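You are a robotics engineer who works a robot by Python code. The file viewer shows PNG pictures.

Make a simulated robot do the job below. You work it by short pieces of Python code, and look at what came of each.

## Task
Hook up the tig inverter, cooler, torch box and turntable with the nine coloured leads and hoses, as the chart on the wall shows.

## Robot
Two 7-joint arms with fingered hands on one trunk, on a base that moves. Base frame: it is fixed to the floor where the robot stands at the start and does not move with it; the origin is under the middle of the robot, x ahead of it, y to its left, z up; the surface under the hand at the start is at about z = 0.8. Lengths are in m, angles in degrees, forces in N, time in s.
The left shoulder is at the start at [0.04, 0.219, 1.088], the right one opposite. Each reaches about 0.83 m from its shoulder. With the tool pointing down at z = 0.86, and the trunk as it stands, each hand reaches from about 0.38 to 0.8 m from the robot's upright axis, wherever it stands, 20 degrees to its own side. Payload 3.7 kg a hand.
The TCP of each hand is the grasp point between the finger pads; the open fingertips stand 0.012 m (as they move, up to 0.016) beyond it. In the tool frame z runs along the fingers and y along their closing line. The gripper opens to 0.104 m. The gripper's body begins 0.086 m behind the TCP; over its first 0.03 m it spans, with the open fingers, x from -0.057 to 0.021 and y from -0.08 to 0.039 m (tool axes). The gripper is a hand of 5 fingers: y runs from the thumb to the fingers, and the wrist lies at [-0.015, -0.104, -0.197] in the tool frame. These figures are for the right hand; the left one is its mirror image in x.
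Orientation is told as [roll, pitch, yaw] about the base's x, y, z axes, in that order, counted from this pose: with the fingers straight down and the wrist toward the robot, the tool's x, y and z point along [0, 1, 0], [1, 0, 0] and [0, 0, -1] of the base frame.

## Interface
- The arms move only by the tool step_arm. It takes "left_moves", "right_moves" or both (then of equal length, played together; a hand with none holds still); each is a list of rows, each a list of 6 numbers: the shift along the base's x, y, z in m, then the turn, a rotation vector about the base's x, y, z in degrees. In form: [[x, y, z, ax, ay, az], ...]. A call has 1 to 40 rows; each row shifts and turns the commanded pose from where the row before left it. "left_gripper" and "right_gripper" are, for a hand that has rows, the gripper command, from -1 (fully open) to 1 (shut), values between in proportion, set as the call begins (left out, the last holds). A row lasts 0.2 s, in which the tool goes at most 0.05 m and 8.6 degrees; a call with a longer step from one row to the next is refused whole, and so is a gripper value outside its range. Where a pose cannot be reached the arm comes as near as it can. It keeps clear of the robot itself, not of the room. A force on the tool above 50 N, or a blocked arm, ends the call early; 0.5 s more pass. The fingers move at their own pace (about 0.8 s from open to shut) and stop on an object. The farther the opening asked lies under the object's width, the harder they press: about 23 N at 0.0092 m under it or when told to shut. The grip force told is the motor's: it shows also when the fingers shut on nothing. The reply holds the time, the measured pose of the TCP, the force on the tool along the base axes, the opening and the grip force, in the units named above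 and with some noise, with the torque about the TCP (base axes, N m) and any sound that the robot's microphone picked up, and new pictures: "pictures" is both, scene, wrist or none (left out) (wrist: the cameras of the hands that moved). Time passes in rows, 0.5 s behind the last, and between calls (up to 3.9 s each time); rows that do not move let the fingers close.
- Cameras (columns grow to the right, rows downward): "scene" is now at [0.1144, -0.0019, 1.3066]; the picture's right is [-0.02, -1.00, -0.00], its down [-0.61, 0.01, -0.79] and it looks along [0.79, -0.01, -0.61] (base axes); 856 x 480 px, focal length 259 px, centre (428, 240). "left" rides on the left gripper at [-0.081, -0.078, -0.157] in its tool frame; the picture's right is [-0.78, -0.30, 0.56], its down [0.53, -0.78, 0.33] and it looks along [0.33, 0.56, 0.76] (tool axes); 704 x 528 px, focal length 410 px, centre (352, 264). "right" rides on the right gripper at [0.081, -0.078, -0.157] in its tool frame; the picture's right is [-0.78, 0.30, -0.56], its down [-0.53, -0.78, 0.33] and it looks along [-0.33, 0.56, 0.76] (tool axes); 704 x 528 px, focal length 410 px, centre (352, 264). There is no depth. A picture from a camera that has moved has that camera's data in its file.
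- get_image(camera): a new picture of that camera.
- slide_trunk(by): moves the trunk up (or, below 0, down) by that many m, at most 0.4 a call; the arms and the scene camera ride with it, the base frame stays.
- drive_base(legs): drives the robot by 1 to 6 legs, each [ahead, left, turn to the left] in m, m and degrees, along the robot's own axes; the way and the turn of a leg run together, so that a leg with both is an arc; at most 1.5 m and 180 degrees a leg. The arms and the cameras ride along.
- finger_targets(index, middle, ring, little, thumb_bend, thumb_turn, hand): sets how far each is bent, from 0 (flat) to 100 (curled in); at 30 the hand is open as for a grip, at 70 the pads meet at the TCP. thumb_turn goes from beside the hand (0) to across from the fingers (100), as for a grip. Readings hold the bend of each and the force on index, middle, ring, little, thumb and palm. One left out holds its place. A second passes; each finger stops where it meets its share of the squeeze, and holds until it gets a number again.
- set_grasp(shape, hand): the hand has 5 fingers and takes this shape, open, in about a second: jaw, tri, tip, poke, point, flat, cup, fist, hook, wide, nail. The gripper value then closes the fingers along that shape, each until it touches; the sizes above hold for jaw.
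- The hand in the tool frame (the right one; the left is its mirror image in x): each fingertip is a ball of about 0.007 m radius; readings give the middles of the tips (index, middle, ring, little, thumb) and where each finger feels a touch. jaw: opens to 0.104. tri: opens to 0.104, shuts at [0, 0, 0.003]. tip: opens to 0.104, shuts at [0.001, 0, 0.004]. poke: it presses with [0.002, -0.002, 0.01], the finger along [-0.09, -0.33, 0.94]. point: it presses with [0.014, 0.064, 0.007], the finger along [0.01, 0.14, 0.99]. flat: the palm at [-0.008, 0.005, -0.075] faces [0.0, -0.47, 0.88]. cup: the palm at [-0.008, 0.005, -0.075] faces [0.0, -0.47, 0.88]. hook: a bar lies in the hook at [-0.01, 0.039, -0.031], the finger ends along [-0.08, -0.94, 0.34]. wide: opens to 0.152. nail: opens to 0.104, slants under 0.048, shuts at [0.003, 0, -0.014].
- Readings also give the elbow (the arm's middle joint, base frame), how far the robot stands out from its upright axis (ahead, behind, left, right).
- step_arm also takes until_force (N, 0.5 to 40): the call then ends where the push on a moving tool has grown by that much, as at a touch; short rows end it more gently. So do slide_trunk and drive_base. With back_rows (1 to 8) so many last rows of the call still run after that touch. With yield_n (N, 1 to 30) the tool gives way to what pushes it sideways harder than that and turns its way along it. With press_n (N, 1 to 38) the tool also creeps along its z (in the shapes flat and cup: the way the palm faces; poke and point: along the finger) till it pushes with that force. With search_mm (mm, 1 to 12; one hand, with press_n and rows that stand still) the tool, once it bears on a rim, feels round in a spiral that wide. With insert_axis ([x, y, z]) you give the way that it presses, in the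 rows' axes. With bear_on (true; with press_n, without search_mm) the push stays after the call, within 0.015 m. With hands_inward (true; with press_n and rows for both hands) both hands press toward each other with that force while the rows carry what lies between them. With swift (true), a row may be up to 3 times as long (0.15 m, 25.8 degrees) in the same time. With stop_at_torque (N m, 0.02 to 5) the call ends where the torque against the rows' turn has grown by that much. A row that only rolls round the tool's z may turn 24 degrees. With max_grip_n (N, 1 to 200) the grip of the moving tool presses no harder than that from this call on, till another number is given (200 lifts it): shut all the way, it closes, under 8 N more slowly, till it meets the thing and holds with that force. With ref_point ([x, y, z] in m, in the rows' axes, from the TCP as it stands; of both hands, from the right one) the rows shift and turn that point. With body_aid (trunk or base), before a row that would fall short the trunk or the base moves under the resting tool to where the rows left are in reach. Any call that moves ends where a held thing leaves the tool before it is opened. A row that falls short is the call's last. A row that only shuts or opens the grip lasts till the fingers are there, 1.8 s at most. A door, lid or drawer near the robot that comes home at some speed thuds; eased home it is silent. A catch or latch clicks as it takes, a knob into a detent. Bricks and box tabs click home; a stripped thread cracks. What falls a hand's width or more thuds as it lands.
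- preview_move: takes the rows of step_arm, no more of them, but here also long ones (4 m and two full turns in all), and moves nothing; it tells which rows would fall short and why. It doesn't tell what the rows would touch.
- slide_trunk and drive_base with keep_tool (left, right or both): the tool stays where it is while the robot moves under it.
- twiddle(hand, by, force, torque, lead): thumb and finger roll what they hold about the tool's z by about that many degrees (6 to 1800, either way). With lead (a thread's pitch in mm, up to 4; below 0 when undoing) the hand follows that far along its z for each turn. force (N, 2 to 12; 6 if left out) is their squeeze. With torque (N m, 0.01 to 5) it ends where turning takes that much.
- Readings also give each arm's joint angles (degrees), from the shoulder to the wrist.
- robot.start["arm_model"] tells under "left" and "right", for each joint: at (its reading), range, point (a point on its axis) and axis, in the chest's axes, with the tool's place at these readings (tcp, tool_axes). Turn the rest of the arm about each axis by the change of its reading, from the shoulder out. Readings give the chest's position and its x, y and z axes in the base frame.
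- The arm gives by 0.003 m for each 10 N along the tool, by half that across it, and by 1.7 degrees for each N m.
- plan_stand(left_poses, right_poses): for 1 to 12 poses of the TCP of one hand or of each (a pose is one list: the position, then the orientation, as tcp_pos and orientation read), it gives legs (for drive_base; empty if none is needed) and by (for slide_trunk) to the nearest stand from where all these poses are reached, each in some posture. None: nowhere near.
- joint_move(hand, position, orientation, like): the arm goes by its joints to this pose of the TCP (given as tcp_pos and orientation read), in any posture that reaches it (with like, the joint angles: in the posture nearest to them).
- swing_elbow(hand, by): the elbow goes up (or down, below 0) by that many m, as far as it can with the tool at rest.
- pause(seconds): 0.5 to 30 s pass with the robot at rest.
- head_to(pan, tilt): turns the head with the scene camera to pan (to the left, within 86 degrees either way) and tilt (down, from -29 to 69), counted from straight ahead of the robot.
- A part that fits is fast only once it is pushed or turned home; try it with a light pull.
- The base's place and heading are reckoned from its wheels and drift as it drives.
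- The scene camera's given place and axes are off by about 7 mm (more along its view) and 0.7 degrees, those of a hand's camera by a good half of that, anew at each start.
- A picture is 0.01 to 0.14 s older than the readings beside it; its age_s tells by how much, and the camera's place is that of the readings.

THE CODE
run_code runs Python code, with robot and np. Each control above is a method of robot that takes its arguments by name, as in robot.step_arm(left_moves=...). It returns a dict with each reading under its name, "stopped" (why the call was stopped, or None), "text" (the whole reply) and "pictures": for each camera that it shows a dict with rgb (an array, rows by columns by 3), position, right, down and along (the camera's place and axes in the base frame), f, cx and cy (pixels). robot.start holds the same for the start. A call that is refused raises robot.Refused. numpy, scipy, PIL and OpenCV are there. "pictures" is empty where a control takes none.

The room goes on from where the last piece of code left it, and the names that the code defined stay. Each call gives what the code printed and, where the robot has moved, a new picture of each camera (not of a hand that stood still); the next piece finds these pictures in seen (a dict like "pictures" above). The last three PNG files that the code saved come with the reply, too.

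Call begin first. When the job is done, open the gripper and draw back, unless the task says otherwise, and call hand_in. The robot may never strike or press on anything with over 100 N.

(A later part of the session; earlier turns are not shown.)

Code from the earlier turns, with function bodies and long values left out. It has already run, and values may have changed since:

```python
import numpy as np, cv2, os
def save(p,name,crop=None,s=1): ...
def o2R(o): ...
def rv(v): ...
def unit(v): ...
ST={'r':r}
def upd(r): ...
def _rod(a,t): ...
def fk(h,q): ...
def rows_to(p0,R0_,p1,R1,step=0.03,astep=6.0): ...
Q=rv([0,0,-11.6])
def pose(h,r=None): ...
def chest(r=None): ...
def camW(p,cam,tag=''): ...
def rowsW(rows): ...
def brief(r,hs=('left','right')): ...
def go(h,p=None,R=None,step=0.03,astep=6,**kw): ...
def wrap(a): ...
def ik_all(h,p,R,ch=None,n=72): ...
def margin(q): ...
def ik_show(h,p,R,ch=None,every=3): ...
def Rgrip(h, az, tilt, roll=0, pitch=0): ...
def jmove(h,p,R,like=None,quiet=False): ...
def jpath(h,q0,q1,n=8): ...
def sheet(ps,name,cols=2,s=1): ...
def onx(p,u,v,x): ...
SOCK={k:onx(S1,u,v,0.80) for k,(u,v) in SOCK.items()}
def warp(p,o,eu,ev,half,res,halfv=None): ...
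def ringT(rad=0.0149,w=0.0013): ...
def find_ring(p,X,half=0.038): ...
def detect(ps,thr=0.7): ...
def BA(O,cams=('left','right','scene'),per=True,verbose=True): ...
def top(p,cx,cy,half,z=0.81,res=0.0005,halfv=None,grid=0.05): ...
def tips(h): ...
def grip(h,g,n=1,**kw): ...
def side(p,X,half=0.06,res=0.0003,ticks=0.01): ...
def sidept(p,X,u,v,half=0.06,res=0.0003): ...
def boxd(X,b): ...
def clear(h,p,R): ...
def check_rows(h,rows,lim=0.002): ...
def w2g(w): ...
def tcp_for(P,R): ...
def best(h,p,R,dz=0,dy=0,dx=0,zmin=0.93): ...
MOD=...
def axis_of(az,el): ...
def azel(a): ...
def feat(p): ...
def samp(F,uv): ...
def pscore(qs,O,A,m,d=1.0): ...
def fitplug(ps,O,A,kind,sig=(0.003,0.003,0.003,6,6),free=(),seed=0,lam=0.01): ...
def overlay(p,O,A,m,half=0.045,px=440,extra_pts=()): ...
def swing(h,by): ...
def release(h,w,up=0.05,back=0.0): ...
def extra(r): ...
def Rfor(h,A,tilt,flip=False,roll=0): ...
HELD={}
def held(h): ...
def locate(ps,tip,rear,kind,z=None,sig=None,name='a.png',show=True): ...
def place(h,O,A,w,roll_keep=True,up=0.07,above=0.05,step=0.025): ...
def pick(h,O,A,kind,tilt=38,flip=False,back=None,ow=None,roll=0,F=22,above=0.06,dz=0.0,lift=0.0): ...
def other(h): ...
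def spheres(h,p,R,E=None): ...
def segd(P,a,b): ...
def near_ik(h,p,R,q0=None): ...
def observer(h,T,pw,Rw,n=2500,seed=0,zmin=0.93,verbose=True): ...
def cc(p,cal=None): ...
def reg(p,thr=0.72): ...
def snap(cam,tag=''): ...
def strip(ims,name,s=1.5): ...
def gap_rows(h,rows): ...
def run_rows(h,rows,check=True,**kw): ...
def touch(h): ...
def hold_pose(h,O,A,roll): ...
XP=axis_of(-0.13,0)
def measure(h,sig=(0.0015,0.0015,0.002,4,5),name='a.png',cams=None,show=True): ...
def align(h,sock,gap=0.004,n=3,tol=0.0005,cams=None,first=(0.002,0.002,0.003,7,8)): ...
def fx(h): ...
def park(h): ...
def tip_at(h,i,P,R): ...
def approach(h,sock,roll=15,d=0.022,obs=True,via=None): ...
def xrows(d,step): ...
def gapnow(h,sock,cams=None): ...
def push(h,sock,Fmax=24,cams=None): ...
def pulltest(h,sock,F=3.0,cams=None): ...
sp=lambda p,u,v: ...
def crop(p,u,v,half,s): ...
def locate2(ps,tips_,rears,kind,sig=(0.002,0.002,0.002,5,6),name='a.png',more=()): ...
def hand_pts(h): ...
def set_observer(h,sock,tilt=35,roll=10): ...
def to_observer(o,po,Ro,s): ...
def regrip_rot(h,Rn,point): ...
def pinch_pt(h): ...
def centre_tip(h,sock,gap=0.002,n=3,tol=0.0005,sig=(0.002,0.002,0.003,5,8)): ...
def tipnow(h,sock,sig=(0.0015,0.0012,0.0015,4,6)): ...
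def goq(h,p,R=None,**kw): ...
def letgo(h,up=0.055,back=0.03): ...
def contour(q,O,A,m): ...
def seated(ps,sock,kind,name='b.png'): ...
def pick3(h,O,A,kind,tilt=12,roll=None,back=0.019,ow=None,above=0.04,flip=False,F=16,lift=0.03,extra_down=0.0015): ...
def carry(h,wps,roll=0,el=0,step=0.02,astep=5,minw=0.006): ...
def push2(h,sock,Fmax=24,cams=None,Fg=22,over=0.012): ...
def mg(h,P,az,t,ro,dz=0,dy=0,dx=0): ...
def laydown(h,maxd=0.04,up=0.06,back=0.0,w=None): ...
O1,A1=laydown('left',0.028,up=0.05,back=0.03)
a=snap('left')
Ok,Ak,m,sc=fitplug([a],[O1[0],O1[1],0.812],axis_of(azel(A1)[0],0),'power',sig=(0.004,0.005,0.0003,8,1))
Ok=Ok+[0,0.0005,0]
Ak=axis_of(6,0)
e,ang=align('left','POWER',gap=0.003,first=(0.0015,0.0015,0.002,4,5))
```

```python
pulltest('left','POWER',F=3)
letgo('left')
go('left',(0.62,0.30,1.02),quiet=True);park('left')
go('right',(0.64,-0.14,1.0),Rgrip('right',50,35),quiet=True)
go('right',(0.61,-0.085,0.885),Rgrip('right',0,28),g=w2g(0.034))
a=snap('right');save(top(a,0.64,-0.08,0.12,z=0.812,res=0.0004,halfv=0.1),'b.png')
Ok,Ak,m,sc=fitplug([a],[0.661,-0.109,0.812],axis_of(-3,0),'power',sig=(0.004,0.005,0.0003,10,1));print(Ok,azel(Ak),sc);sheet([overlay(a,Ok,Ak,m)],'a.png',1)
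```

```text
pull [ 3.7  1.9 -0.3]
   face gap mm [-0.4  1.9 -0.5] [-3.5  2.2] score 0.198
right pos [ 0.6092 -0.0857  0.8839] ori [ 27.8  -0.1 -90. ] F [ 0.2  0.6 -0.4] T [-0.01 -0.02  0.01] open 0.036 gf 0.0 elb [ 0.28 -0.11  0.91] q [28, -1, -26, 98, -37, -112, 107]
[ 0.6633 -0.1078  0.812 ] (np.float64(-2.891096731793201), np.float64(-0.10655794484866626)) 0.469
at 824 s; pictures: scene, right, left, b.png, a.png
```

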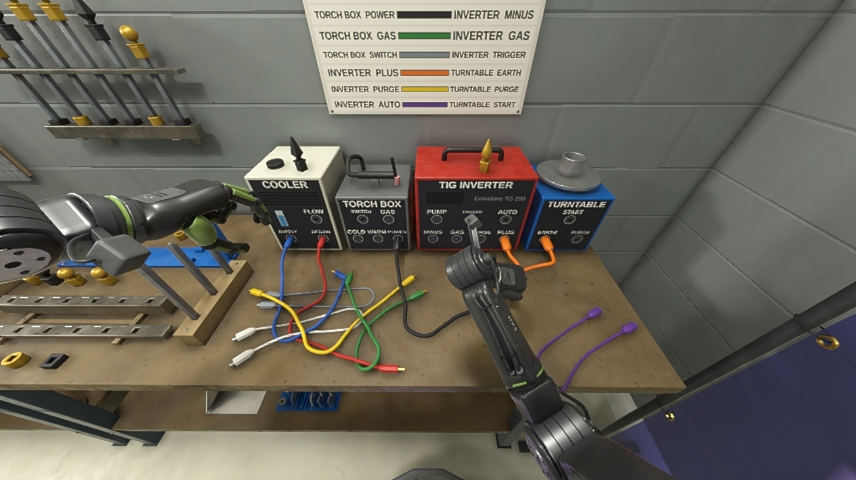

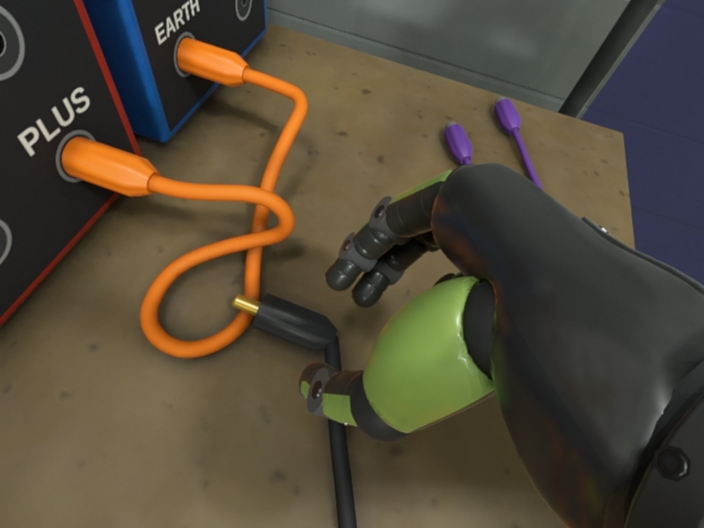

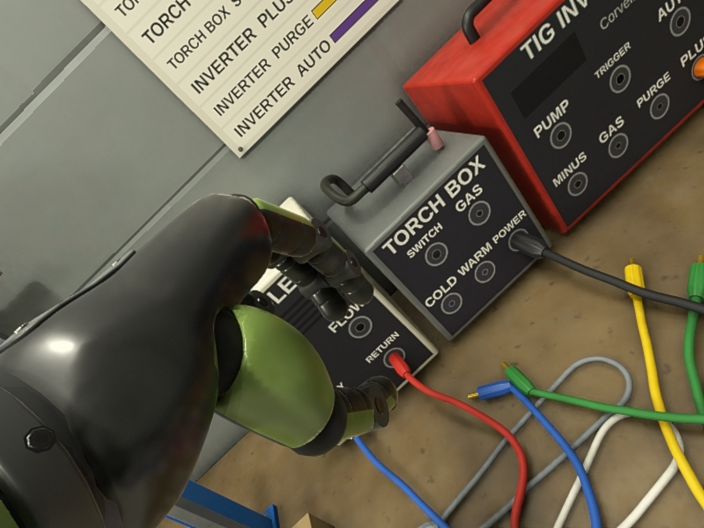

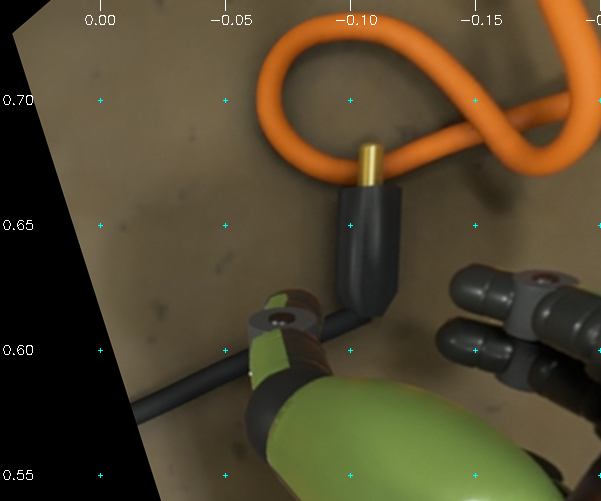

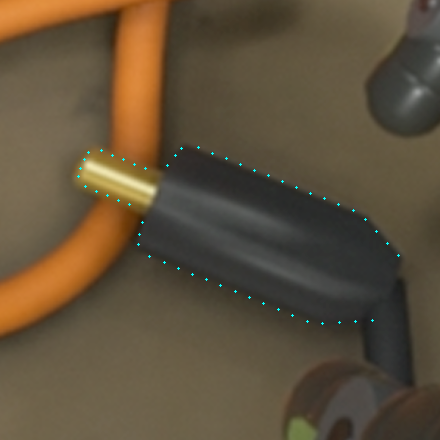

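```python
swing('right',0.07)
pick3('right',Ok+[0,0,0.001],axis_of(-3,1.5),'power',tilt=31,back=0.023,ow=0.034,F=28,lift=0.03,extra_down=0.001)
brief(ST['r'],['right'])
carry('right',[(0.70,-0.03,0.87,0),(0.73,0.04,0.865,0)],roll=15)
print(clear('right',*hold_pose('right',SOCK['MINUS']+0.003*XP,XP,25))[:3])
upd(robot.slide_trunk(by=-0.04,keep_tool='both'));brief(ST['r']);print(chest()[0])
```

```text
right pos [ 0.6099 -0.0863  0.8845] ori [ 27.9  -0.1 -89.9] F [ 0.6 -0.8 -0.2] T [0.02 0.02 0.  ] open 0.036 gf 0.1 elb [ 0.29 -0.13  0.92] q [30, 2, -31, 98, -32, -115, 111]
  >> right hand out of reach, approached as far as the arm can: row 1
   roll -8 down [-2.2 -0.4  2. ] touched False
   shut [-0.8 -1.1  1. ] F [-0.5  0.8  0.4]
   t=832 open 16.1 I(9N)[8, 11, 6] M(11N)[-9, 11, 4] T(21N)[0, -10, 3]
   t=833 open 16.1 I(8N)[7, 11, 6] M(12N)[-9, 11, 3] T(20N)[0, -11, 4]
   t=834 open 16.0 I(8N)[7, 11, 6] M(12N)[-9, 11, 3] T(20N)[1, -12, 3]
right pos [ 0.6389 -0.1077  0.8562] ori [ 32.5  -7.5 -93.5] F [-0.   0.7 -0.9] T [ 0.03 -0.   -0.01] open 0.016 gf 23.3 elb [ 0.29 -0.14  0.92] q [30, 3, -33, 87, -37, -107, 118]
  at [ 0.7  -0.03  0.87] 0 F [-0.3  0.4 -0.9]   t=835 open 16.0 I(8N)[6, 10, 6] M(12N)[-9, 11, 3] T(20N)[0, -11, 3]
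  at [0.73  0.04  0.865] 0 F [ 0.3  0.2 -0.6]   t=837 open 16.1 I(8N)[7, 10, 5] M(12N)[-9, 10, 3] T(20N)[-1, -12, 3]
[(np.float64(0.0106), 'cam', 'inverter'), (np.float64(0.024), 'index', 'inverter'), (np.float64(0.0269), 'thenar', 'inverter')]
left pos [0.5209 0.3788 1.1186] ori [ -0.1 -25.1 -19.7] F [ 0.4  0.5 -0.2] T [-0.    0.01 -0.01] open 0.0373 gf 0.1 elb [0.14 0.63 1.15] q [81, 88, -56, 129, 80, -53, 28]
right pos [0.7046 0.0379 0.8682] ori [ 31.   15.  -90.2] F [0.  0.8 0.3] T [-0.01 -0.   -0.03] open 0.0161 gf 23.2 elb [ 0.38 -0.09  0.96] q [54, -4, -43, 68, -4, -106, 137]
[0.0797 0.0916 1.1424]
at 838 s; pictures: scene, right
```

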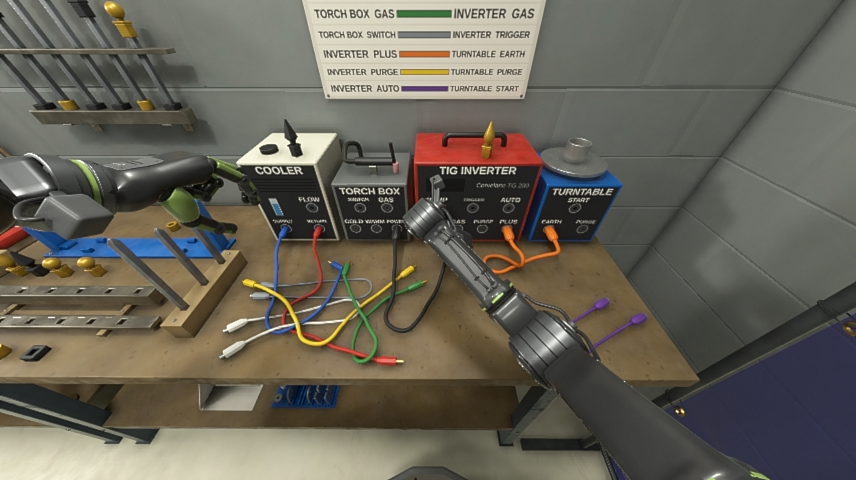

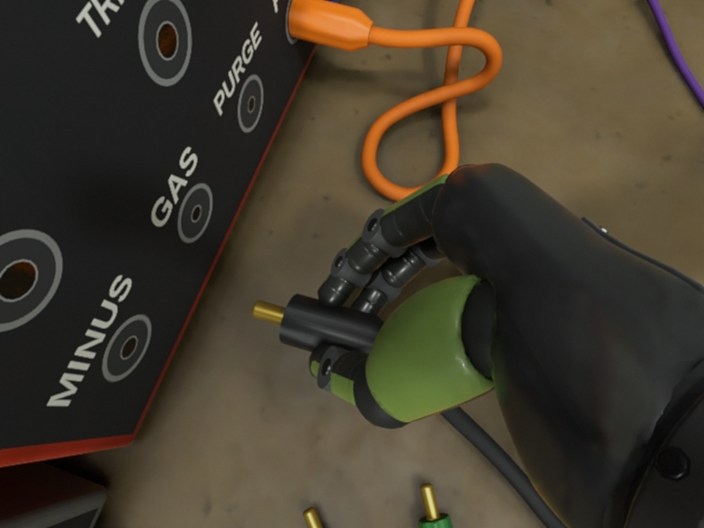

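```python
approach('right','MINUS',roll=25,d=0.02)
O,A=tipnow('right','MINUS',sig=(0.002,0.002,0.003,7,8));print(HELD['right']['O'],HELD['right']['A'])
```

```text
clearance when home [(np.float64(0.0136), 'cam', 'inverter'), (np.float64(0.027), 'index', 'inverter')]
right pos [0.7338 0.0731 0.8616] ori [ 30.7  25.  -90.6] F [ 0.4  0.2 -1. ] T [-0.03 -0.03 -0.01] open 0.0148 gf 22.8 elb [ 0.4  -0.09  1.  ] q [60, -5, -48, 56, 12, -95, 145]
   t=839 open 14.8 I(8N)[7, 9, 5] M(15N)[-7, 11, 3] T(21N)[-2, -11, 2]
observer [0.7101 0.3316 0.9455] [ 30. -48. -82.] dist 0.43 angle 72 gap 0.17 margin 24
Traceback (most recent call last):
  File "code58", line 11, in approach
    go(o,po+[-0.05,0.08*s,0.06],Ro,quiet=True)
    ~~^^^^^^^^^^^^^^^^^^^^^^^^^^^^^^^^^^^^^^^^
  File "code10", line 42, in go
    return run_rows(h,rows_to(p0,Rc,p,R,step,astep),**kw)
  File "code45", line 10, in run_rows
    check_rows(h,rows)
    ~~~~~~~~~~^^^^^^^^
  File "code23", line 21, in check_rows
    if worst[0]<lim: raise RuntimeError('clearance %s'%(worst,))
                     ^^^^^^^^^^^^^^^^^^^^^^^^^^^^^^^^^^^^^^^^^^^
RuntimeError: clearance (np.float64(-0.0347), 'wrist', 'rods')
at 839 s; pictures: scene, right
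```

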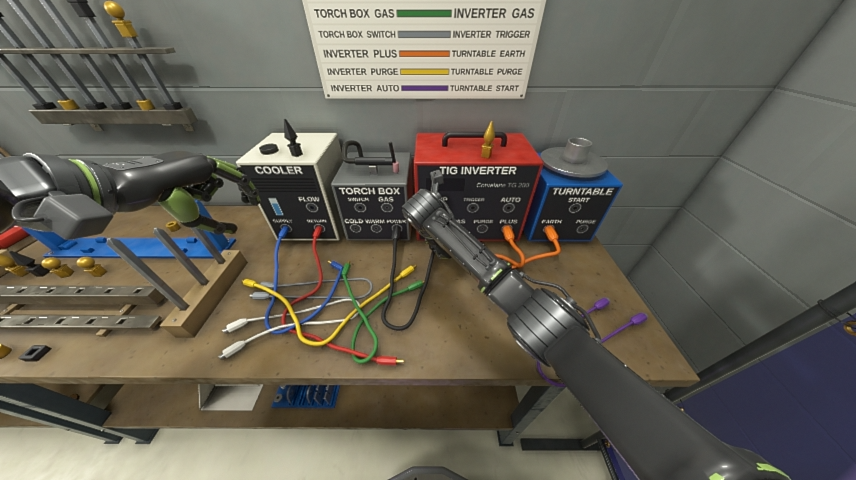

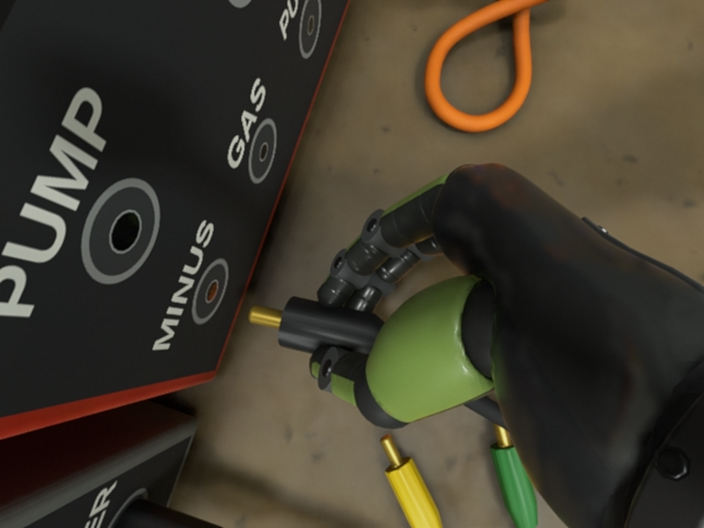

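```python
Ro=o2R([30,-48,-82])
go('left',(0.60,0.30,1.06),o2R([15,-36,-50]),quiet=True)
go('left',(0.66,0.30,0.99),Ro,quiet=True)
go('left',(0.708,0.305,0.945),Ro)
O,A=tipnow('right','MINUS',sig=(0.002,0.002,0.003,7,8));print(HELD['right']['O'],HELD['right']['A']);touch('right')
```

```text
left pos [0.709  0.3059 0.9439] ori [ 30.1 -47.9 -82. ] F [-0.2  0.3 -0.2] T [ 0.   -0.02  0.  ] open 0.037 gf 0.0 elb [0.3  0.52 0.99] q [46, 43, -38, 67, 141, -50, -106]
   sock-tip mm [19.9 -1.7  7.5] [ 1.4 -6. ] 0.441
[ 0.0167 -0.0012  0.0212] [0.8001 0.0151 0.5997]
   t=844 open 15.3 I(8N)[7, 8, 5] M(13N)[-8, 10, 3] T(20N)[0, -12, 3]
at 844 s; pictures: scene, left, a.png
```

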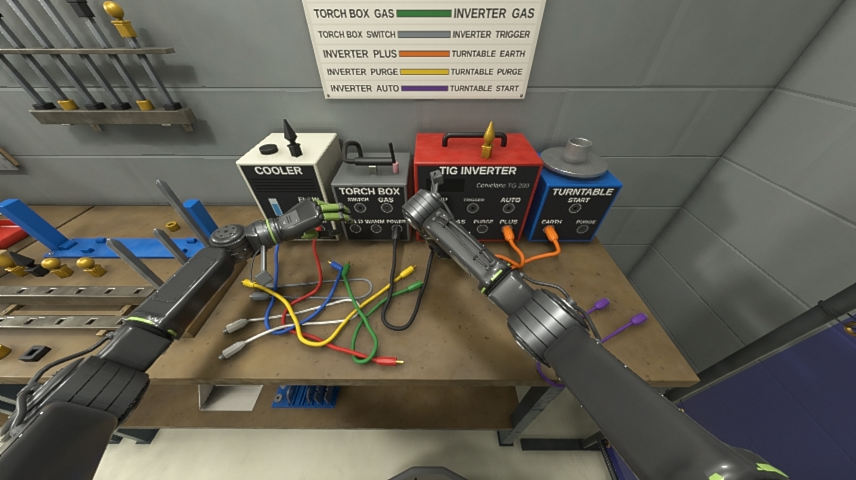

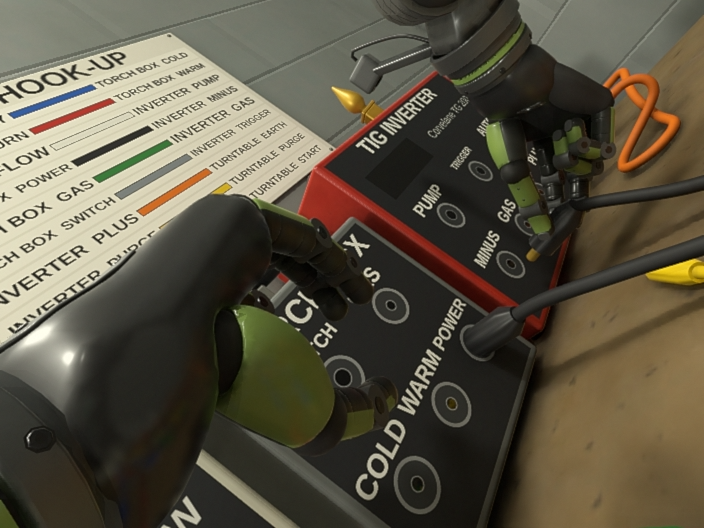

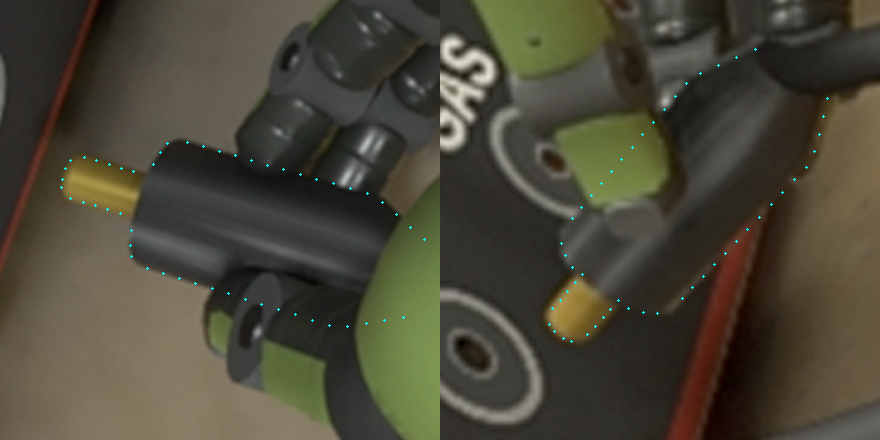

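```python
e,ang=align('right','MINUS',gap=0.003,first=(0.0015,0.0015,0.002,4,5))
if np.hypot(e[1],e[2])<0.001 and ang<3:
    ok=push2('right','MINUS',Fmax=26,Fg=32,over=0.014)
```

```text
tip err mm [16.9 -1.6  7.6] az,el [ 1.3 -6.2] score 0.459
   tip err mm [-0.5 -0.4 -0.6] az,el [0.2 1. ] score 0.425
   tip err mm [ 0.6 -0.4  0.9] az,el [-0.1  0.2] score 0.403
   tip err mm [0.2 1.9 2.4] az,el [-2.4 -2.4] score 0.365
at 846 s; pictures: scene, right, a.png
```

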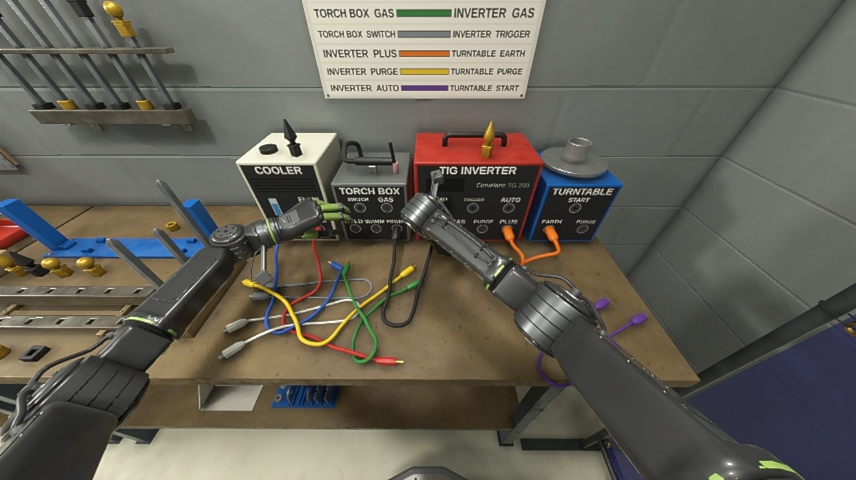

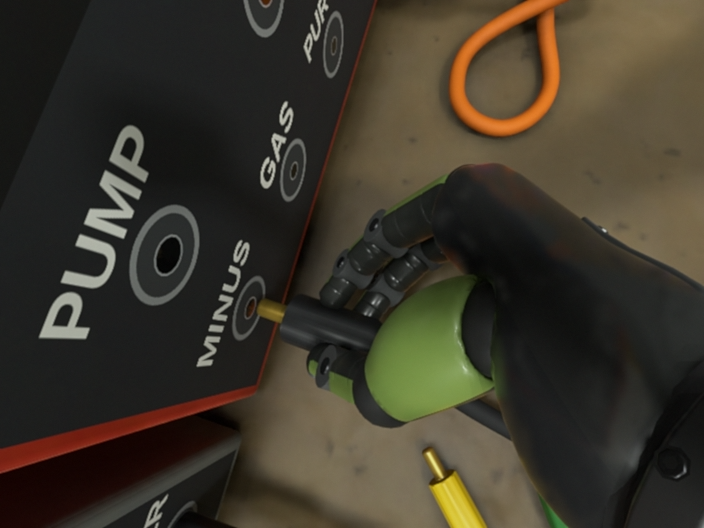

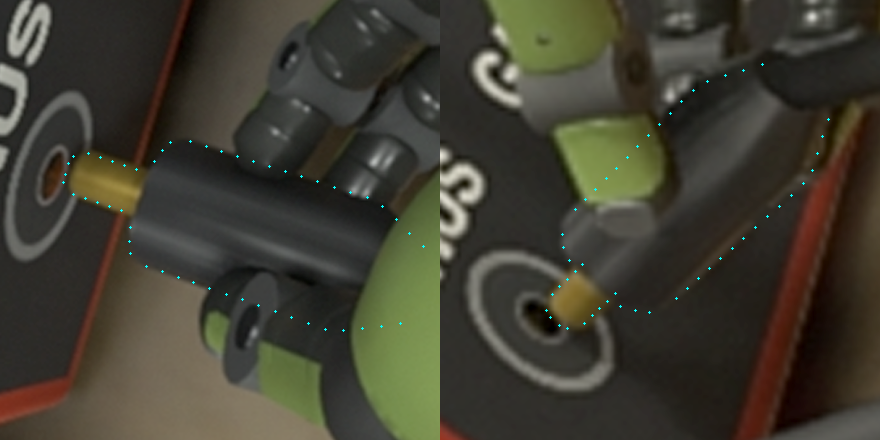

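```python
touch('right')
run_rows('right',[[0,0.0019,0.0026,0,0,0]],quiet=True,check=False,g=1.0,max_grip_n=14);touch('right')
O,A=centre_tip('right','MINUS',gap=0.002,n=1,tol=0.0008,sig=(0.001,0.0015,0.0015,3,4))
r=run_rows('right',xrows(0.012,0.002),until_force=6,check=False);touch('right')
gapnow('right','MINUS')
```

```text
t=846 open 16.0 I(7N)[5, 10, 5] M(12N)[-11, 10, 3] T(19N)[-1, -12, 3]
   t=847 open 15.8 I(4N)[8, 9, 5] M(11N)[-9, 10, 3] T(15N)[0, -12, 4]
   tip err mm [ 0.8 -2.2 -0.5] az,el [-0.2 -2.9] score 0.392
   tip err mm [ 0.3 -1.1 -0.6] az,el [ 2.1 -1.8] score 0.403
right pos [0.7611 0.0719 0.8672] ori [ 36.6  25.  -89.9] F [-0.7 -0.7 -1.1] T [-0.03  0.   -0.02] open 0.0171 gf 14.3 elb [ 0.42 -0.11  1.04] q [70, -1, -68, 51, 28, -86, 157]
STOPPED: stopped in row 6 (right hand): the force on the tool changed by as much as was asked; the commanded pose now lies on the row's line, as far along as the tool got
   t=850 open 17.1 I(4N)[6, 9, 5] M(10N)[-8, 10, 3] T(12N)[-2, -12, 3]
   face gap mm [10.5 -0.2 -0.3] [ 0.7 -3.3] score 0.313
at 850 s; pictures: scene, right, a.png
```

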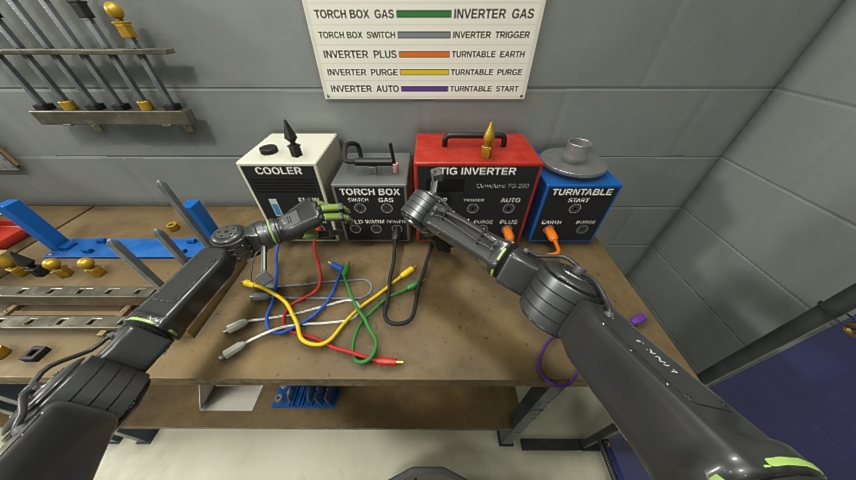

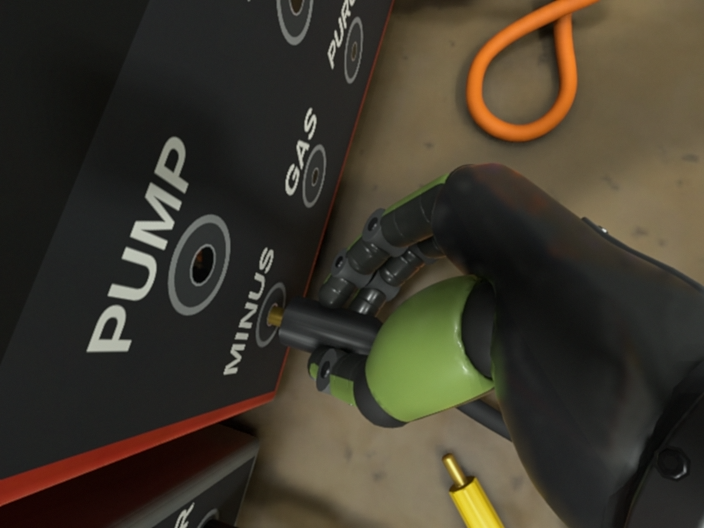

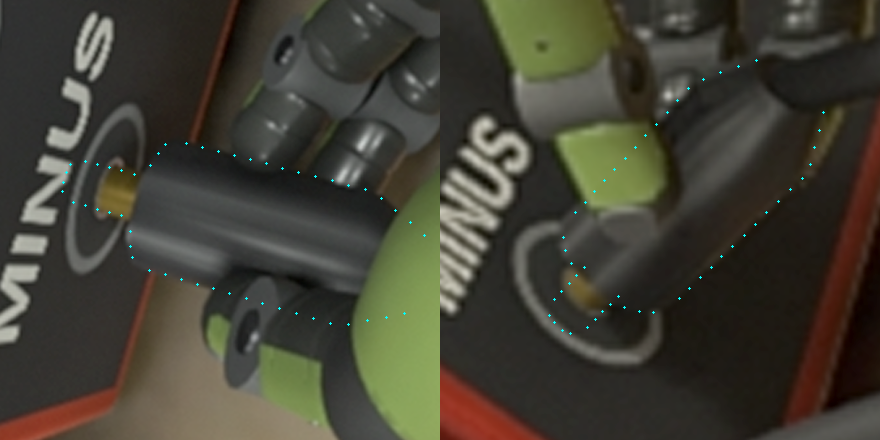

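```python
def drive_home(h,sock,g,Fmax=26,Fg=30,over=0.014,bias=(0,0,0)):
    tot=0;snapd=False
    while not snapd and tot<g+over:
        d=0.0045 if tot==0 and g>0.006 else 0.003
        rows=[list(np.array(x[:3])+(np.array(bias)/2 if tot==0 and i<2 else 0))+[0,0,0] for i,x in enumerate(xrows(d,0.0015))]
        r=run_rows(h,rows,quiet=True,check=False,g=1.0,max_grip_n=Fg if tot>0 else min(Fg,18));tot+=d;snapd|='snap' in r['text']
        F=Q.T@r[h+'_ft_force'];print('   +%.1f F'%(tot*1000),F.round(1),end='');touch(h)
        if -F[0]>Fmax or r[h+'_opening']<2*MOD[HELD[h]['kind']]['rb']-0.013: break
    g=gapnow(h,sock);print('   snap',snapd);return snapd
ok=drive_home('right','MINUS',0.0105,bias=(0,-0.0004,-0.001))
```

```text
+4.5 F [-4.4 -0.6 -0.2]   t=851 open 17.5 I(6N)[6, 9, 6] M(14N)[-6, 11, 2] T(16N)[0, -13, 3]
   +7.5 F [-8.5 -0.6 -1.6]   t=852 open 16.2 I(9N)[6, 9, 5] M(17N)[-6, 12, 3] T(22N)[-1, -12, 3]
   +10.5 F [-6.4 -0.7  2.2]   t=852 open 16.8 I(7N)[6, 9, 5] M(13N)[-12, 11, 2] T(20N)[-3, -12, 4]
   +13.5 F [-12.6  -1.6   2. ]   t=853 open 17.0 I(9N)[7, 9, 5] M(15N)[-12, 10, 2] T(22N)[-2, -11, 4]
   +16.5 F [-16.9  -1.1   3. ]   t=854 open 17.3 I(9N)[8, 9, 6] M(15N)[-13, 11, 2] T(22N)[-4, -11, 3]
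  >> heard: snap
   +19.5 F [-14.   -1.2  -0.3]   t=855 open 16.0 I(10N)[6, 9, 5] M(14N)[-9, 12, 3] T(21N)[-5, -11, 3]
   face gap mm [-2.1 -1.1 -0.1] [ 3.4 -8.5] score 0.242
   snap True
at 855 s; pictures: scene, right, a.png
```

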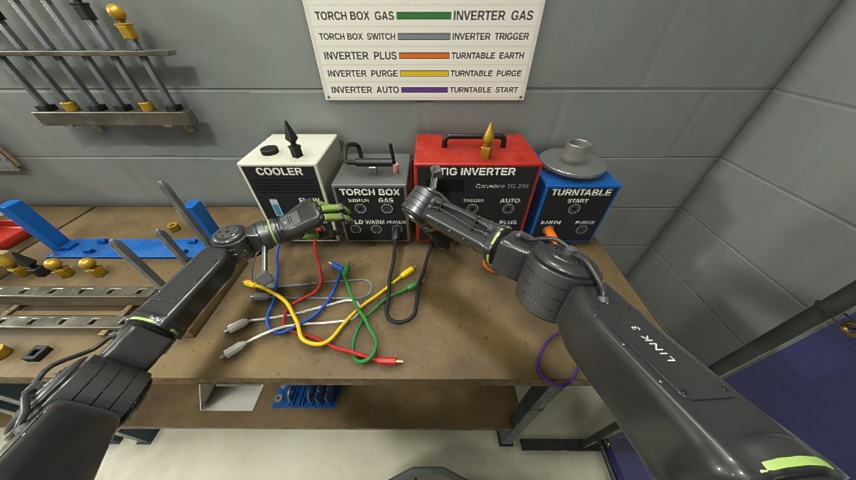

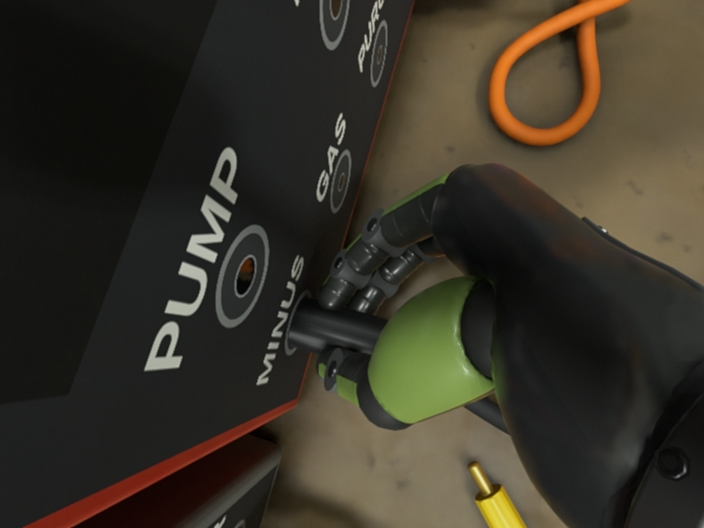

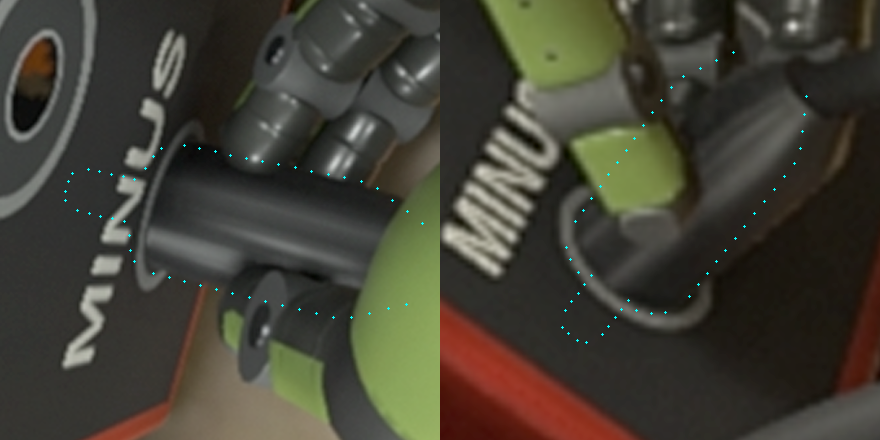

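```python
pulltest('right','MINUS',F=3)
letgo('right')
ps=[snap('right'),snap('left')];seated(ps,'MINUS','power');seated(ps[1:],'POWER','power',name=None)
go('right',(0.64,-0.05,1.02),Rgrip('right',30,28,10),quiet=True);park('right')
go('left',(0.66,0.30,0.99),quiet=True);go('left',(0.60,0.30,1.06),o2R([15,-36,-50]),quiet=True);park('left')
upd(robot.slide_trunk(by=0.08));print(chest()[0])
s=snap('scene');save(top(s,0.6,0.1,0.55,z=0.805,res=0.0008,halfv=0.24),'a.png')
```

```text
pull [ 3.4  2.6 -0.8]
   face gap mm [-0.9 -1.1 -1.1] [  3.5 -12.9] score 0.267
   MINUS seated: gap mm [-0.2 -0.2 -0.8] [0.1 2.4] 0.417
   POWER seated: gap mm [-0.5 -1.8 -1.2] [6.7 4.4] 0.419
[0.0773 0.0892 1.2211]
at 875 s; pictures: scene, right, left, b.png, a.png
```

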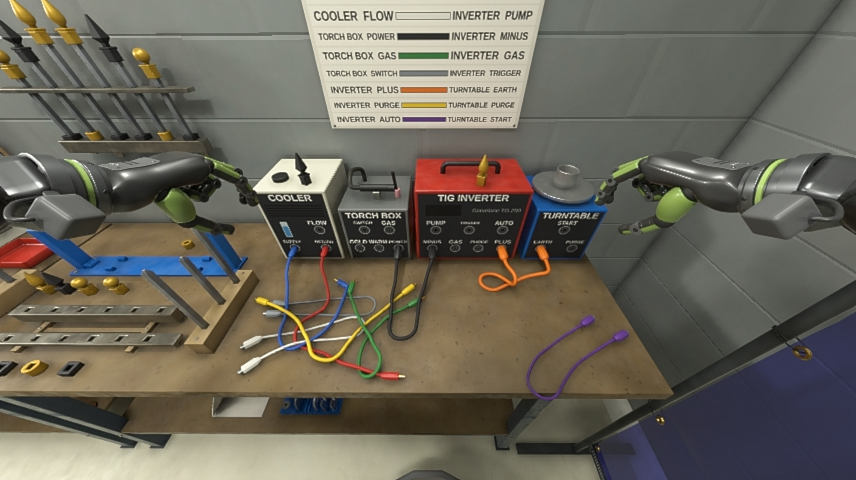

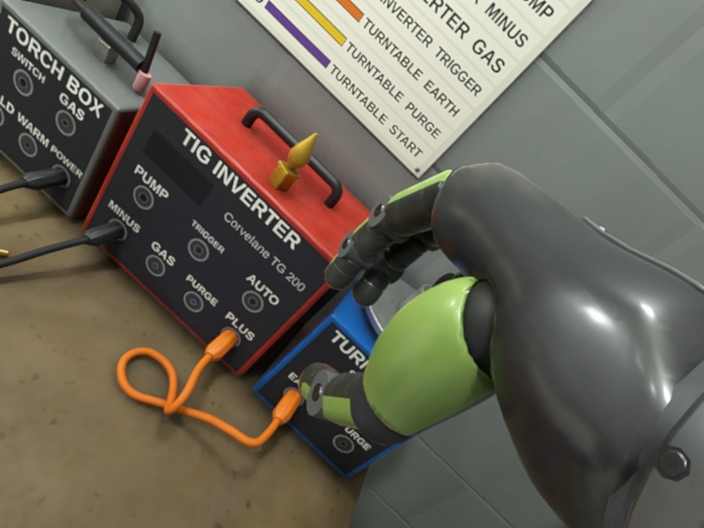

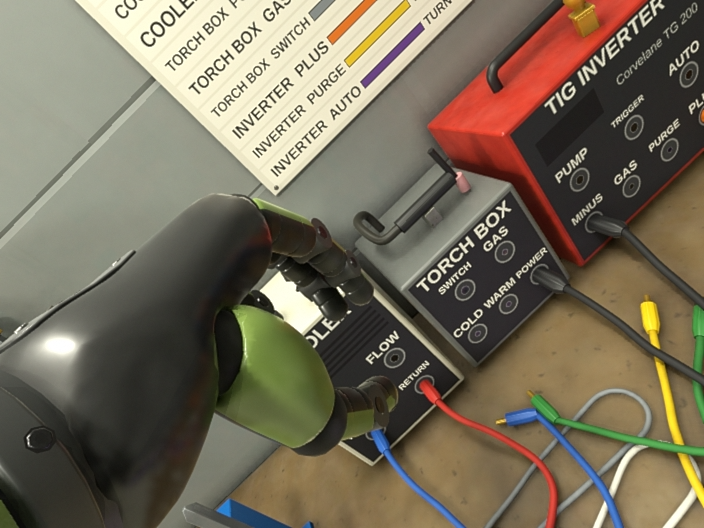

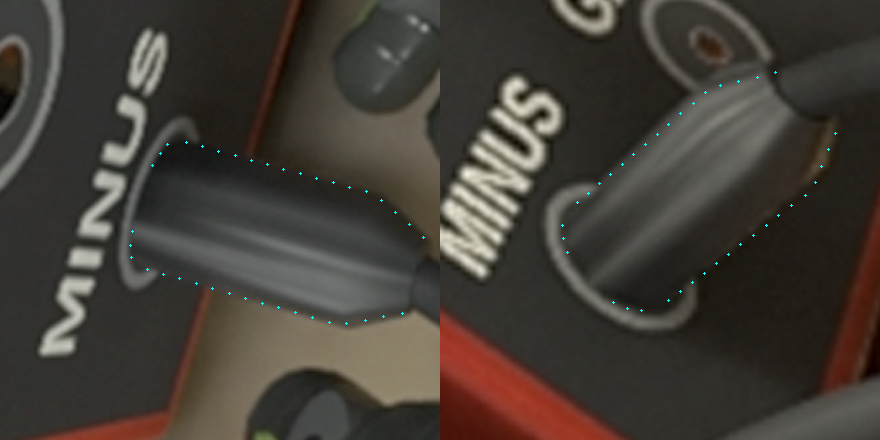

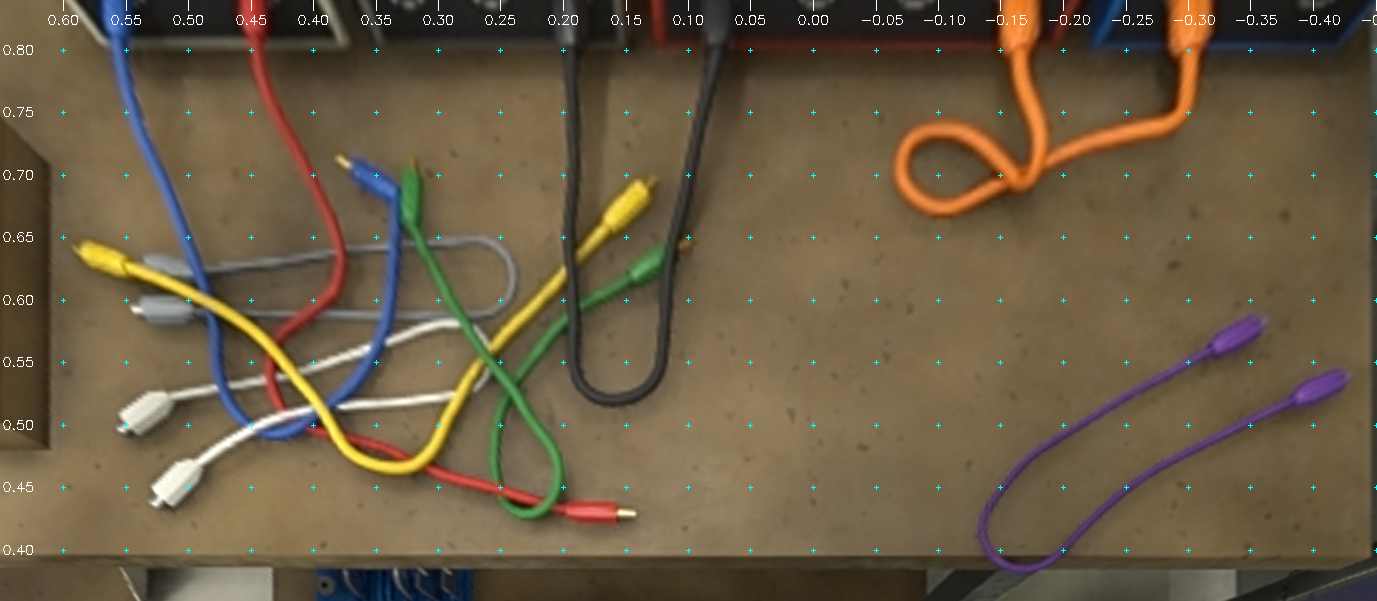

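```python
upd(robot.set_grasp(shape='tip',hand='right'))
go('right',(0.50,0.10,1.02),Rgrip('right',120,0,-10),g=w2g(0.022),quiet=True)
go('right',(0.485,0.275,0.885),Rgrip('right',150,0,-5))
a=snap('right');s=snap('scene');l=snap('left')
sheet([top(a,0.51,0.30,0.09,z=0.81,res=0.0003,halfv=0.08),top(l,0.51,0.30,0.09,z=0.81,res=0.0003,halfv=0.08)],'a.png',2);tips('right')
```

```text
right pos [0.4848 0.2732 0.8842] ori [ 0.1 -5.3 59.9] F [-0.1 -0.7 -0.2] T [-0.    0.01 -0.02] open 0.0238 gf 0.0 elb [ 0.42 -0.13  1.13] q [75, 4, -100, 92, 44, -46, 46]
right tip open 0.0238 bend [62.0, 93.0, 95.0, 96.0, 61.0, 100.0] ff [0.0, 0.0, 0.1, 0.0, 0.0, 0.1]
[[ 0.0005  0.0179  0.0044]
 [-0.009  -0.0038 -0.047 ]
 [-0.0254 -0.0071 -0.0548]
 [-0.0366 -0.0078 -0.0627]
 [-0.0006 -0.0194  0.0032]]
at 882 s; pictures: scene, right, a.png
```

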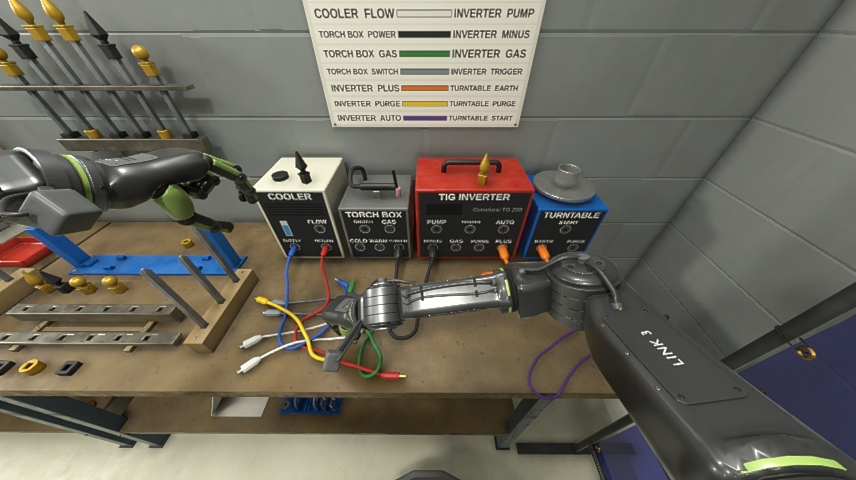

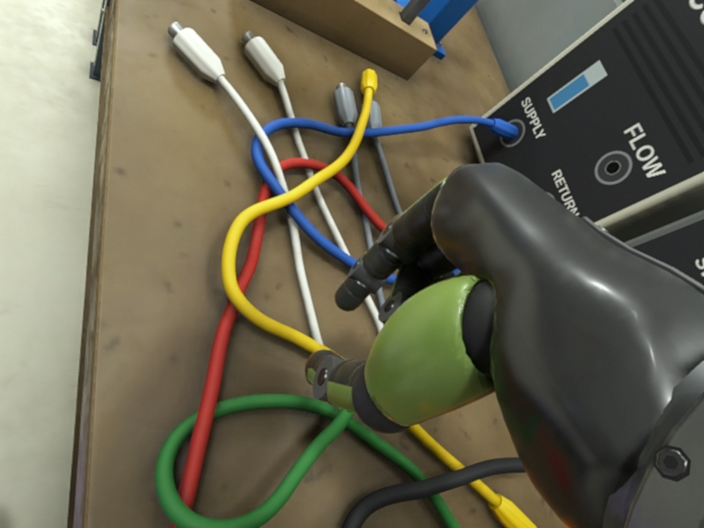

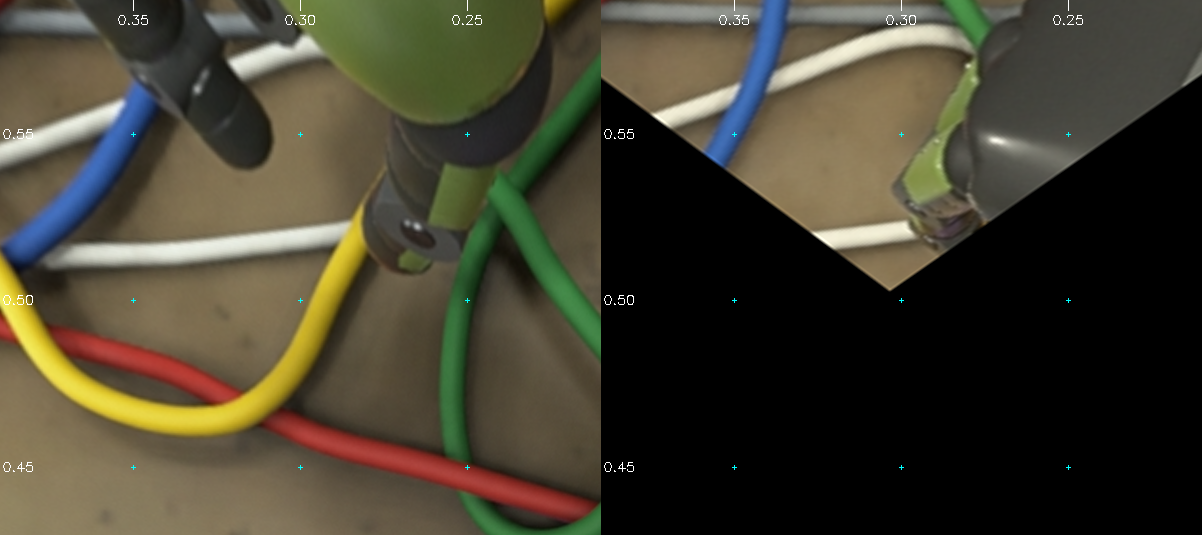

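```python
def pinch(h,P,R,ow=0.022,F=12,above=0.04,extra_down=0.0015):
    T=tcp_for(P,R)
    go(h,T+[0,0,above],R,g=w2g(ow),quiet=True);go(h,T+[0,0,0.015],R,step=0.02,quiet=True)
    upd(robot.pause(seconds=0.5));f=np.array(ST['r'][h+'_fingertips']);mid=(f[0]+f[4])/2
    e=T+[0,0,0.015]-R[:,1]*mid[1]-pose(h)[0];e[2]=0
    if np.linalg.norm(e)>0.0015:run_rows(h,[list(e)+[0,0,0]],check=False,quiet=True)
    d=pose(h)[0][2]-T[2];n=int(d/0.003)+1
    r=run_rows(h,[[0,0,-d/n,0,0,0]]*n,until_force=3,check=False,quiet=True)
    print('   down',((pose(h)[0]-T)*1000).round(1),'touched',bool(r['stopped']))
    if r['stopped'] and extra_down: run_rows(h,[[0,0,-extra_down,0,0,0]],check=False,quiet=True)
    grip(h,1.0,n=5,max_grip_n=F,quiet=True);touch(h)
    run_rows(h,[[0,0,0.004,0,0,0]]*4+[[0]*6],check=False,quiet=True);touch(h)
pinch('right',(0.495,0.2945,0.808),Rgrip('right',158,0,0))
r=go('right',(0.49,0.30,0.90),step=0.012);touch('right')
s=snap('scene');save(top(s,0.6,0.3,0.35,z=0.805,res=0.0007,halfv=0.24),'a.png')
```

```text
down [2.7 0.1 0.7] touched False
   t=889 open 0.0 I(1N)[4, 10, 13] T(1N)[3, -14, 13]
   t=890 open 0.0 
right pos [0.4894 0.301  0.9005] ori [-0.1  0.  68. ] F [-0.2  0.3 -0.3] T [-0.01  0.01  0.  ] open 0.0 gf 11.8 elb [ 0.41 -0.09  1.1 ] q [68, -3, -87, 82, 55, -56, 19]
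   t=892 open 0.0
at 892 s; pictures: scene, right, a.png
```

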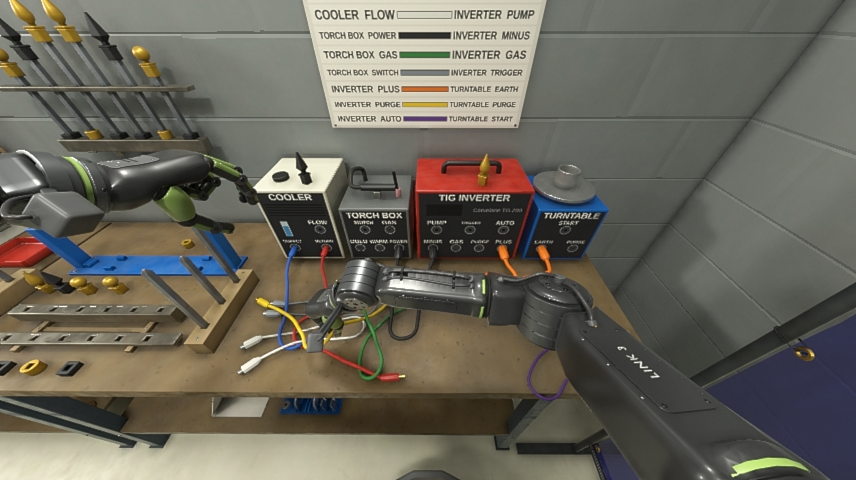

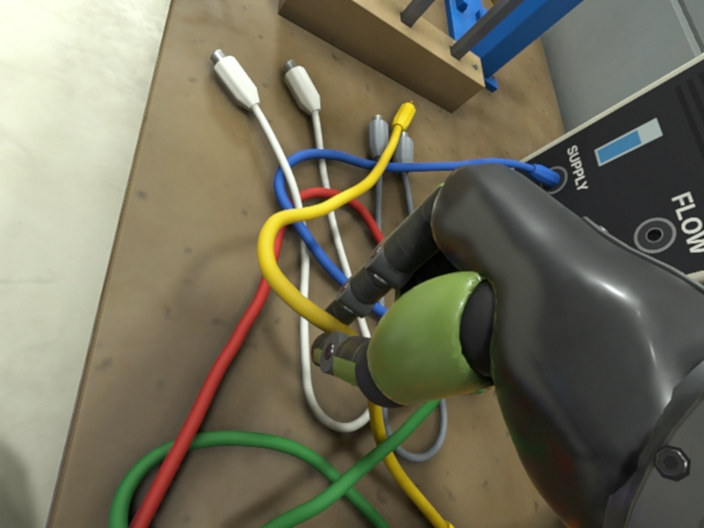

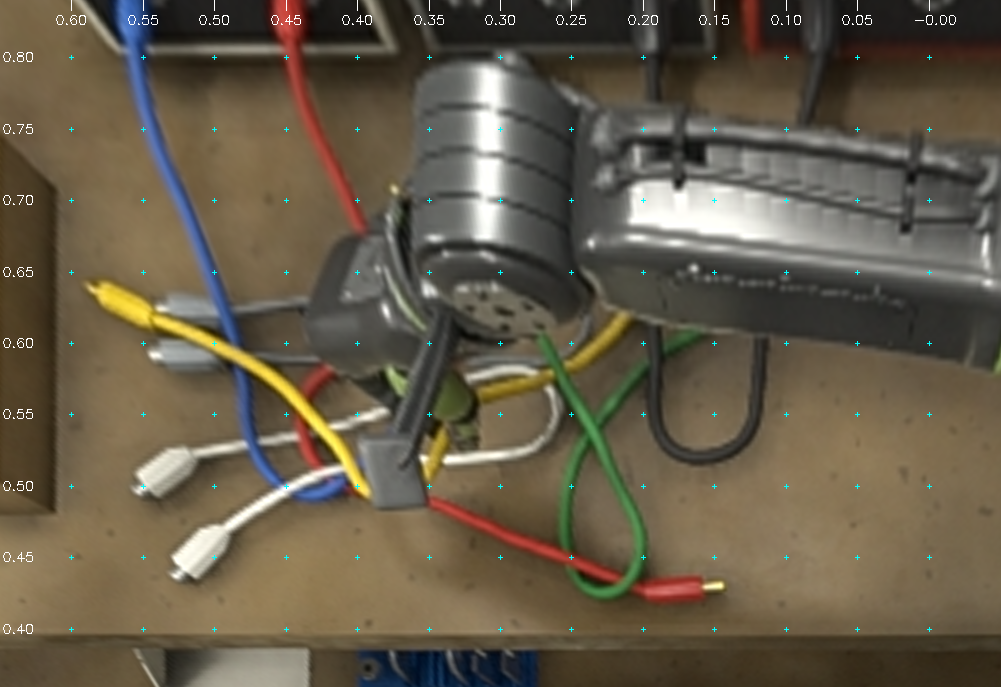

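```python
r=go('right',(0.48,0.36,0.95),step=0.012);touch('right');b1=snap('right')
r=go('right',(0.49,0.38,1.02),step=0.012);touch('right');b2=snap('right');s=snap('scene');l=snap('left')
sheet([b1,b2],'b.png',2)
save(top(s,0.6,0.3,0.35,z=0.805,res=0.0007,halfv=0.24),'a.png')
```

```text
right pos [0.479  0.36   0.9505] ori [-0.1  0.  68. ] F [-0.7  0.3 -1.2] T [0.03 0.02 0.02] open 0.0 gf 12.1 elb [ 0.41 -0.04  1.15] q [76, -13, -87, 73, 62, -57, 22]
   t=894 open 0.0 
right pos [0.4896 0.3793 1.0195] ori [-0.1  0.  68. ] F [-0.1  0.6 -0.3] T [0.03 0.02 0.02] open 0.0 gf 12.2 elb [ 0.41 -0.02  1.21] q [87, -17, -87, 67, 74, -58, 20]
   t=896 open 0.0
at 898 s; pictures: scene, right, b.png, a.png
```

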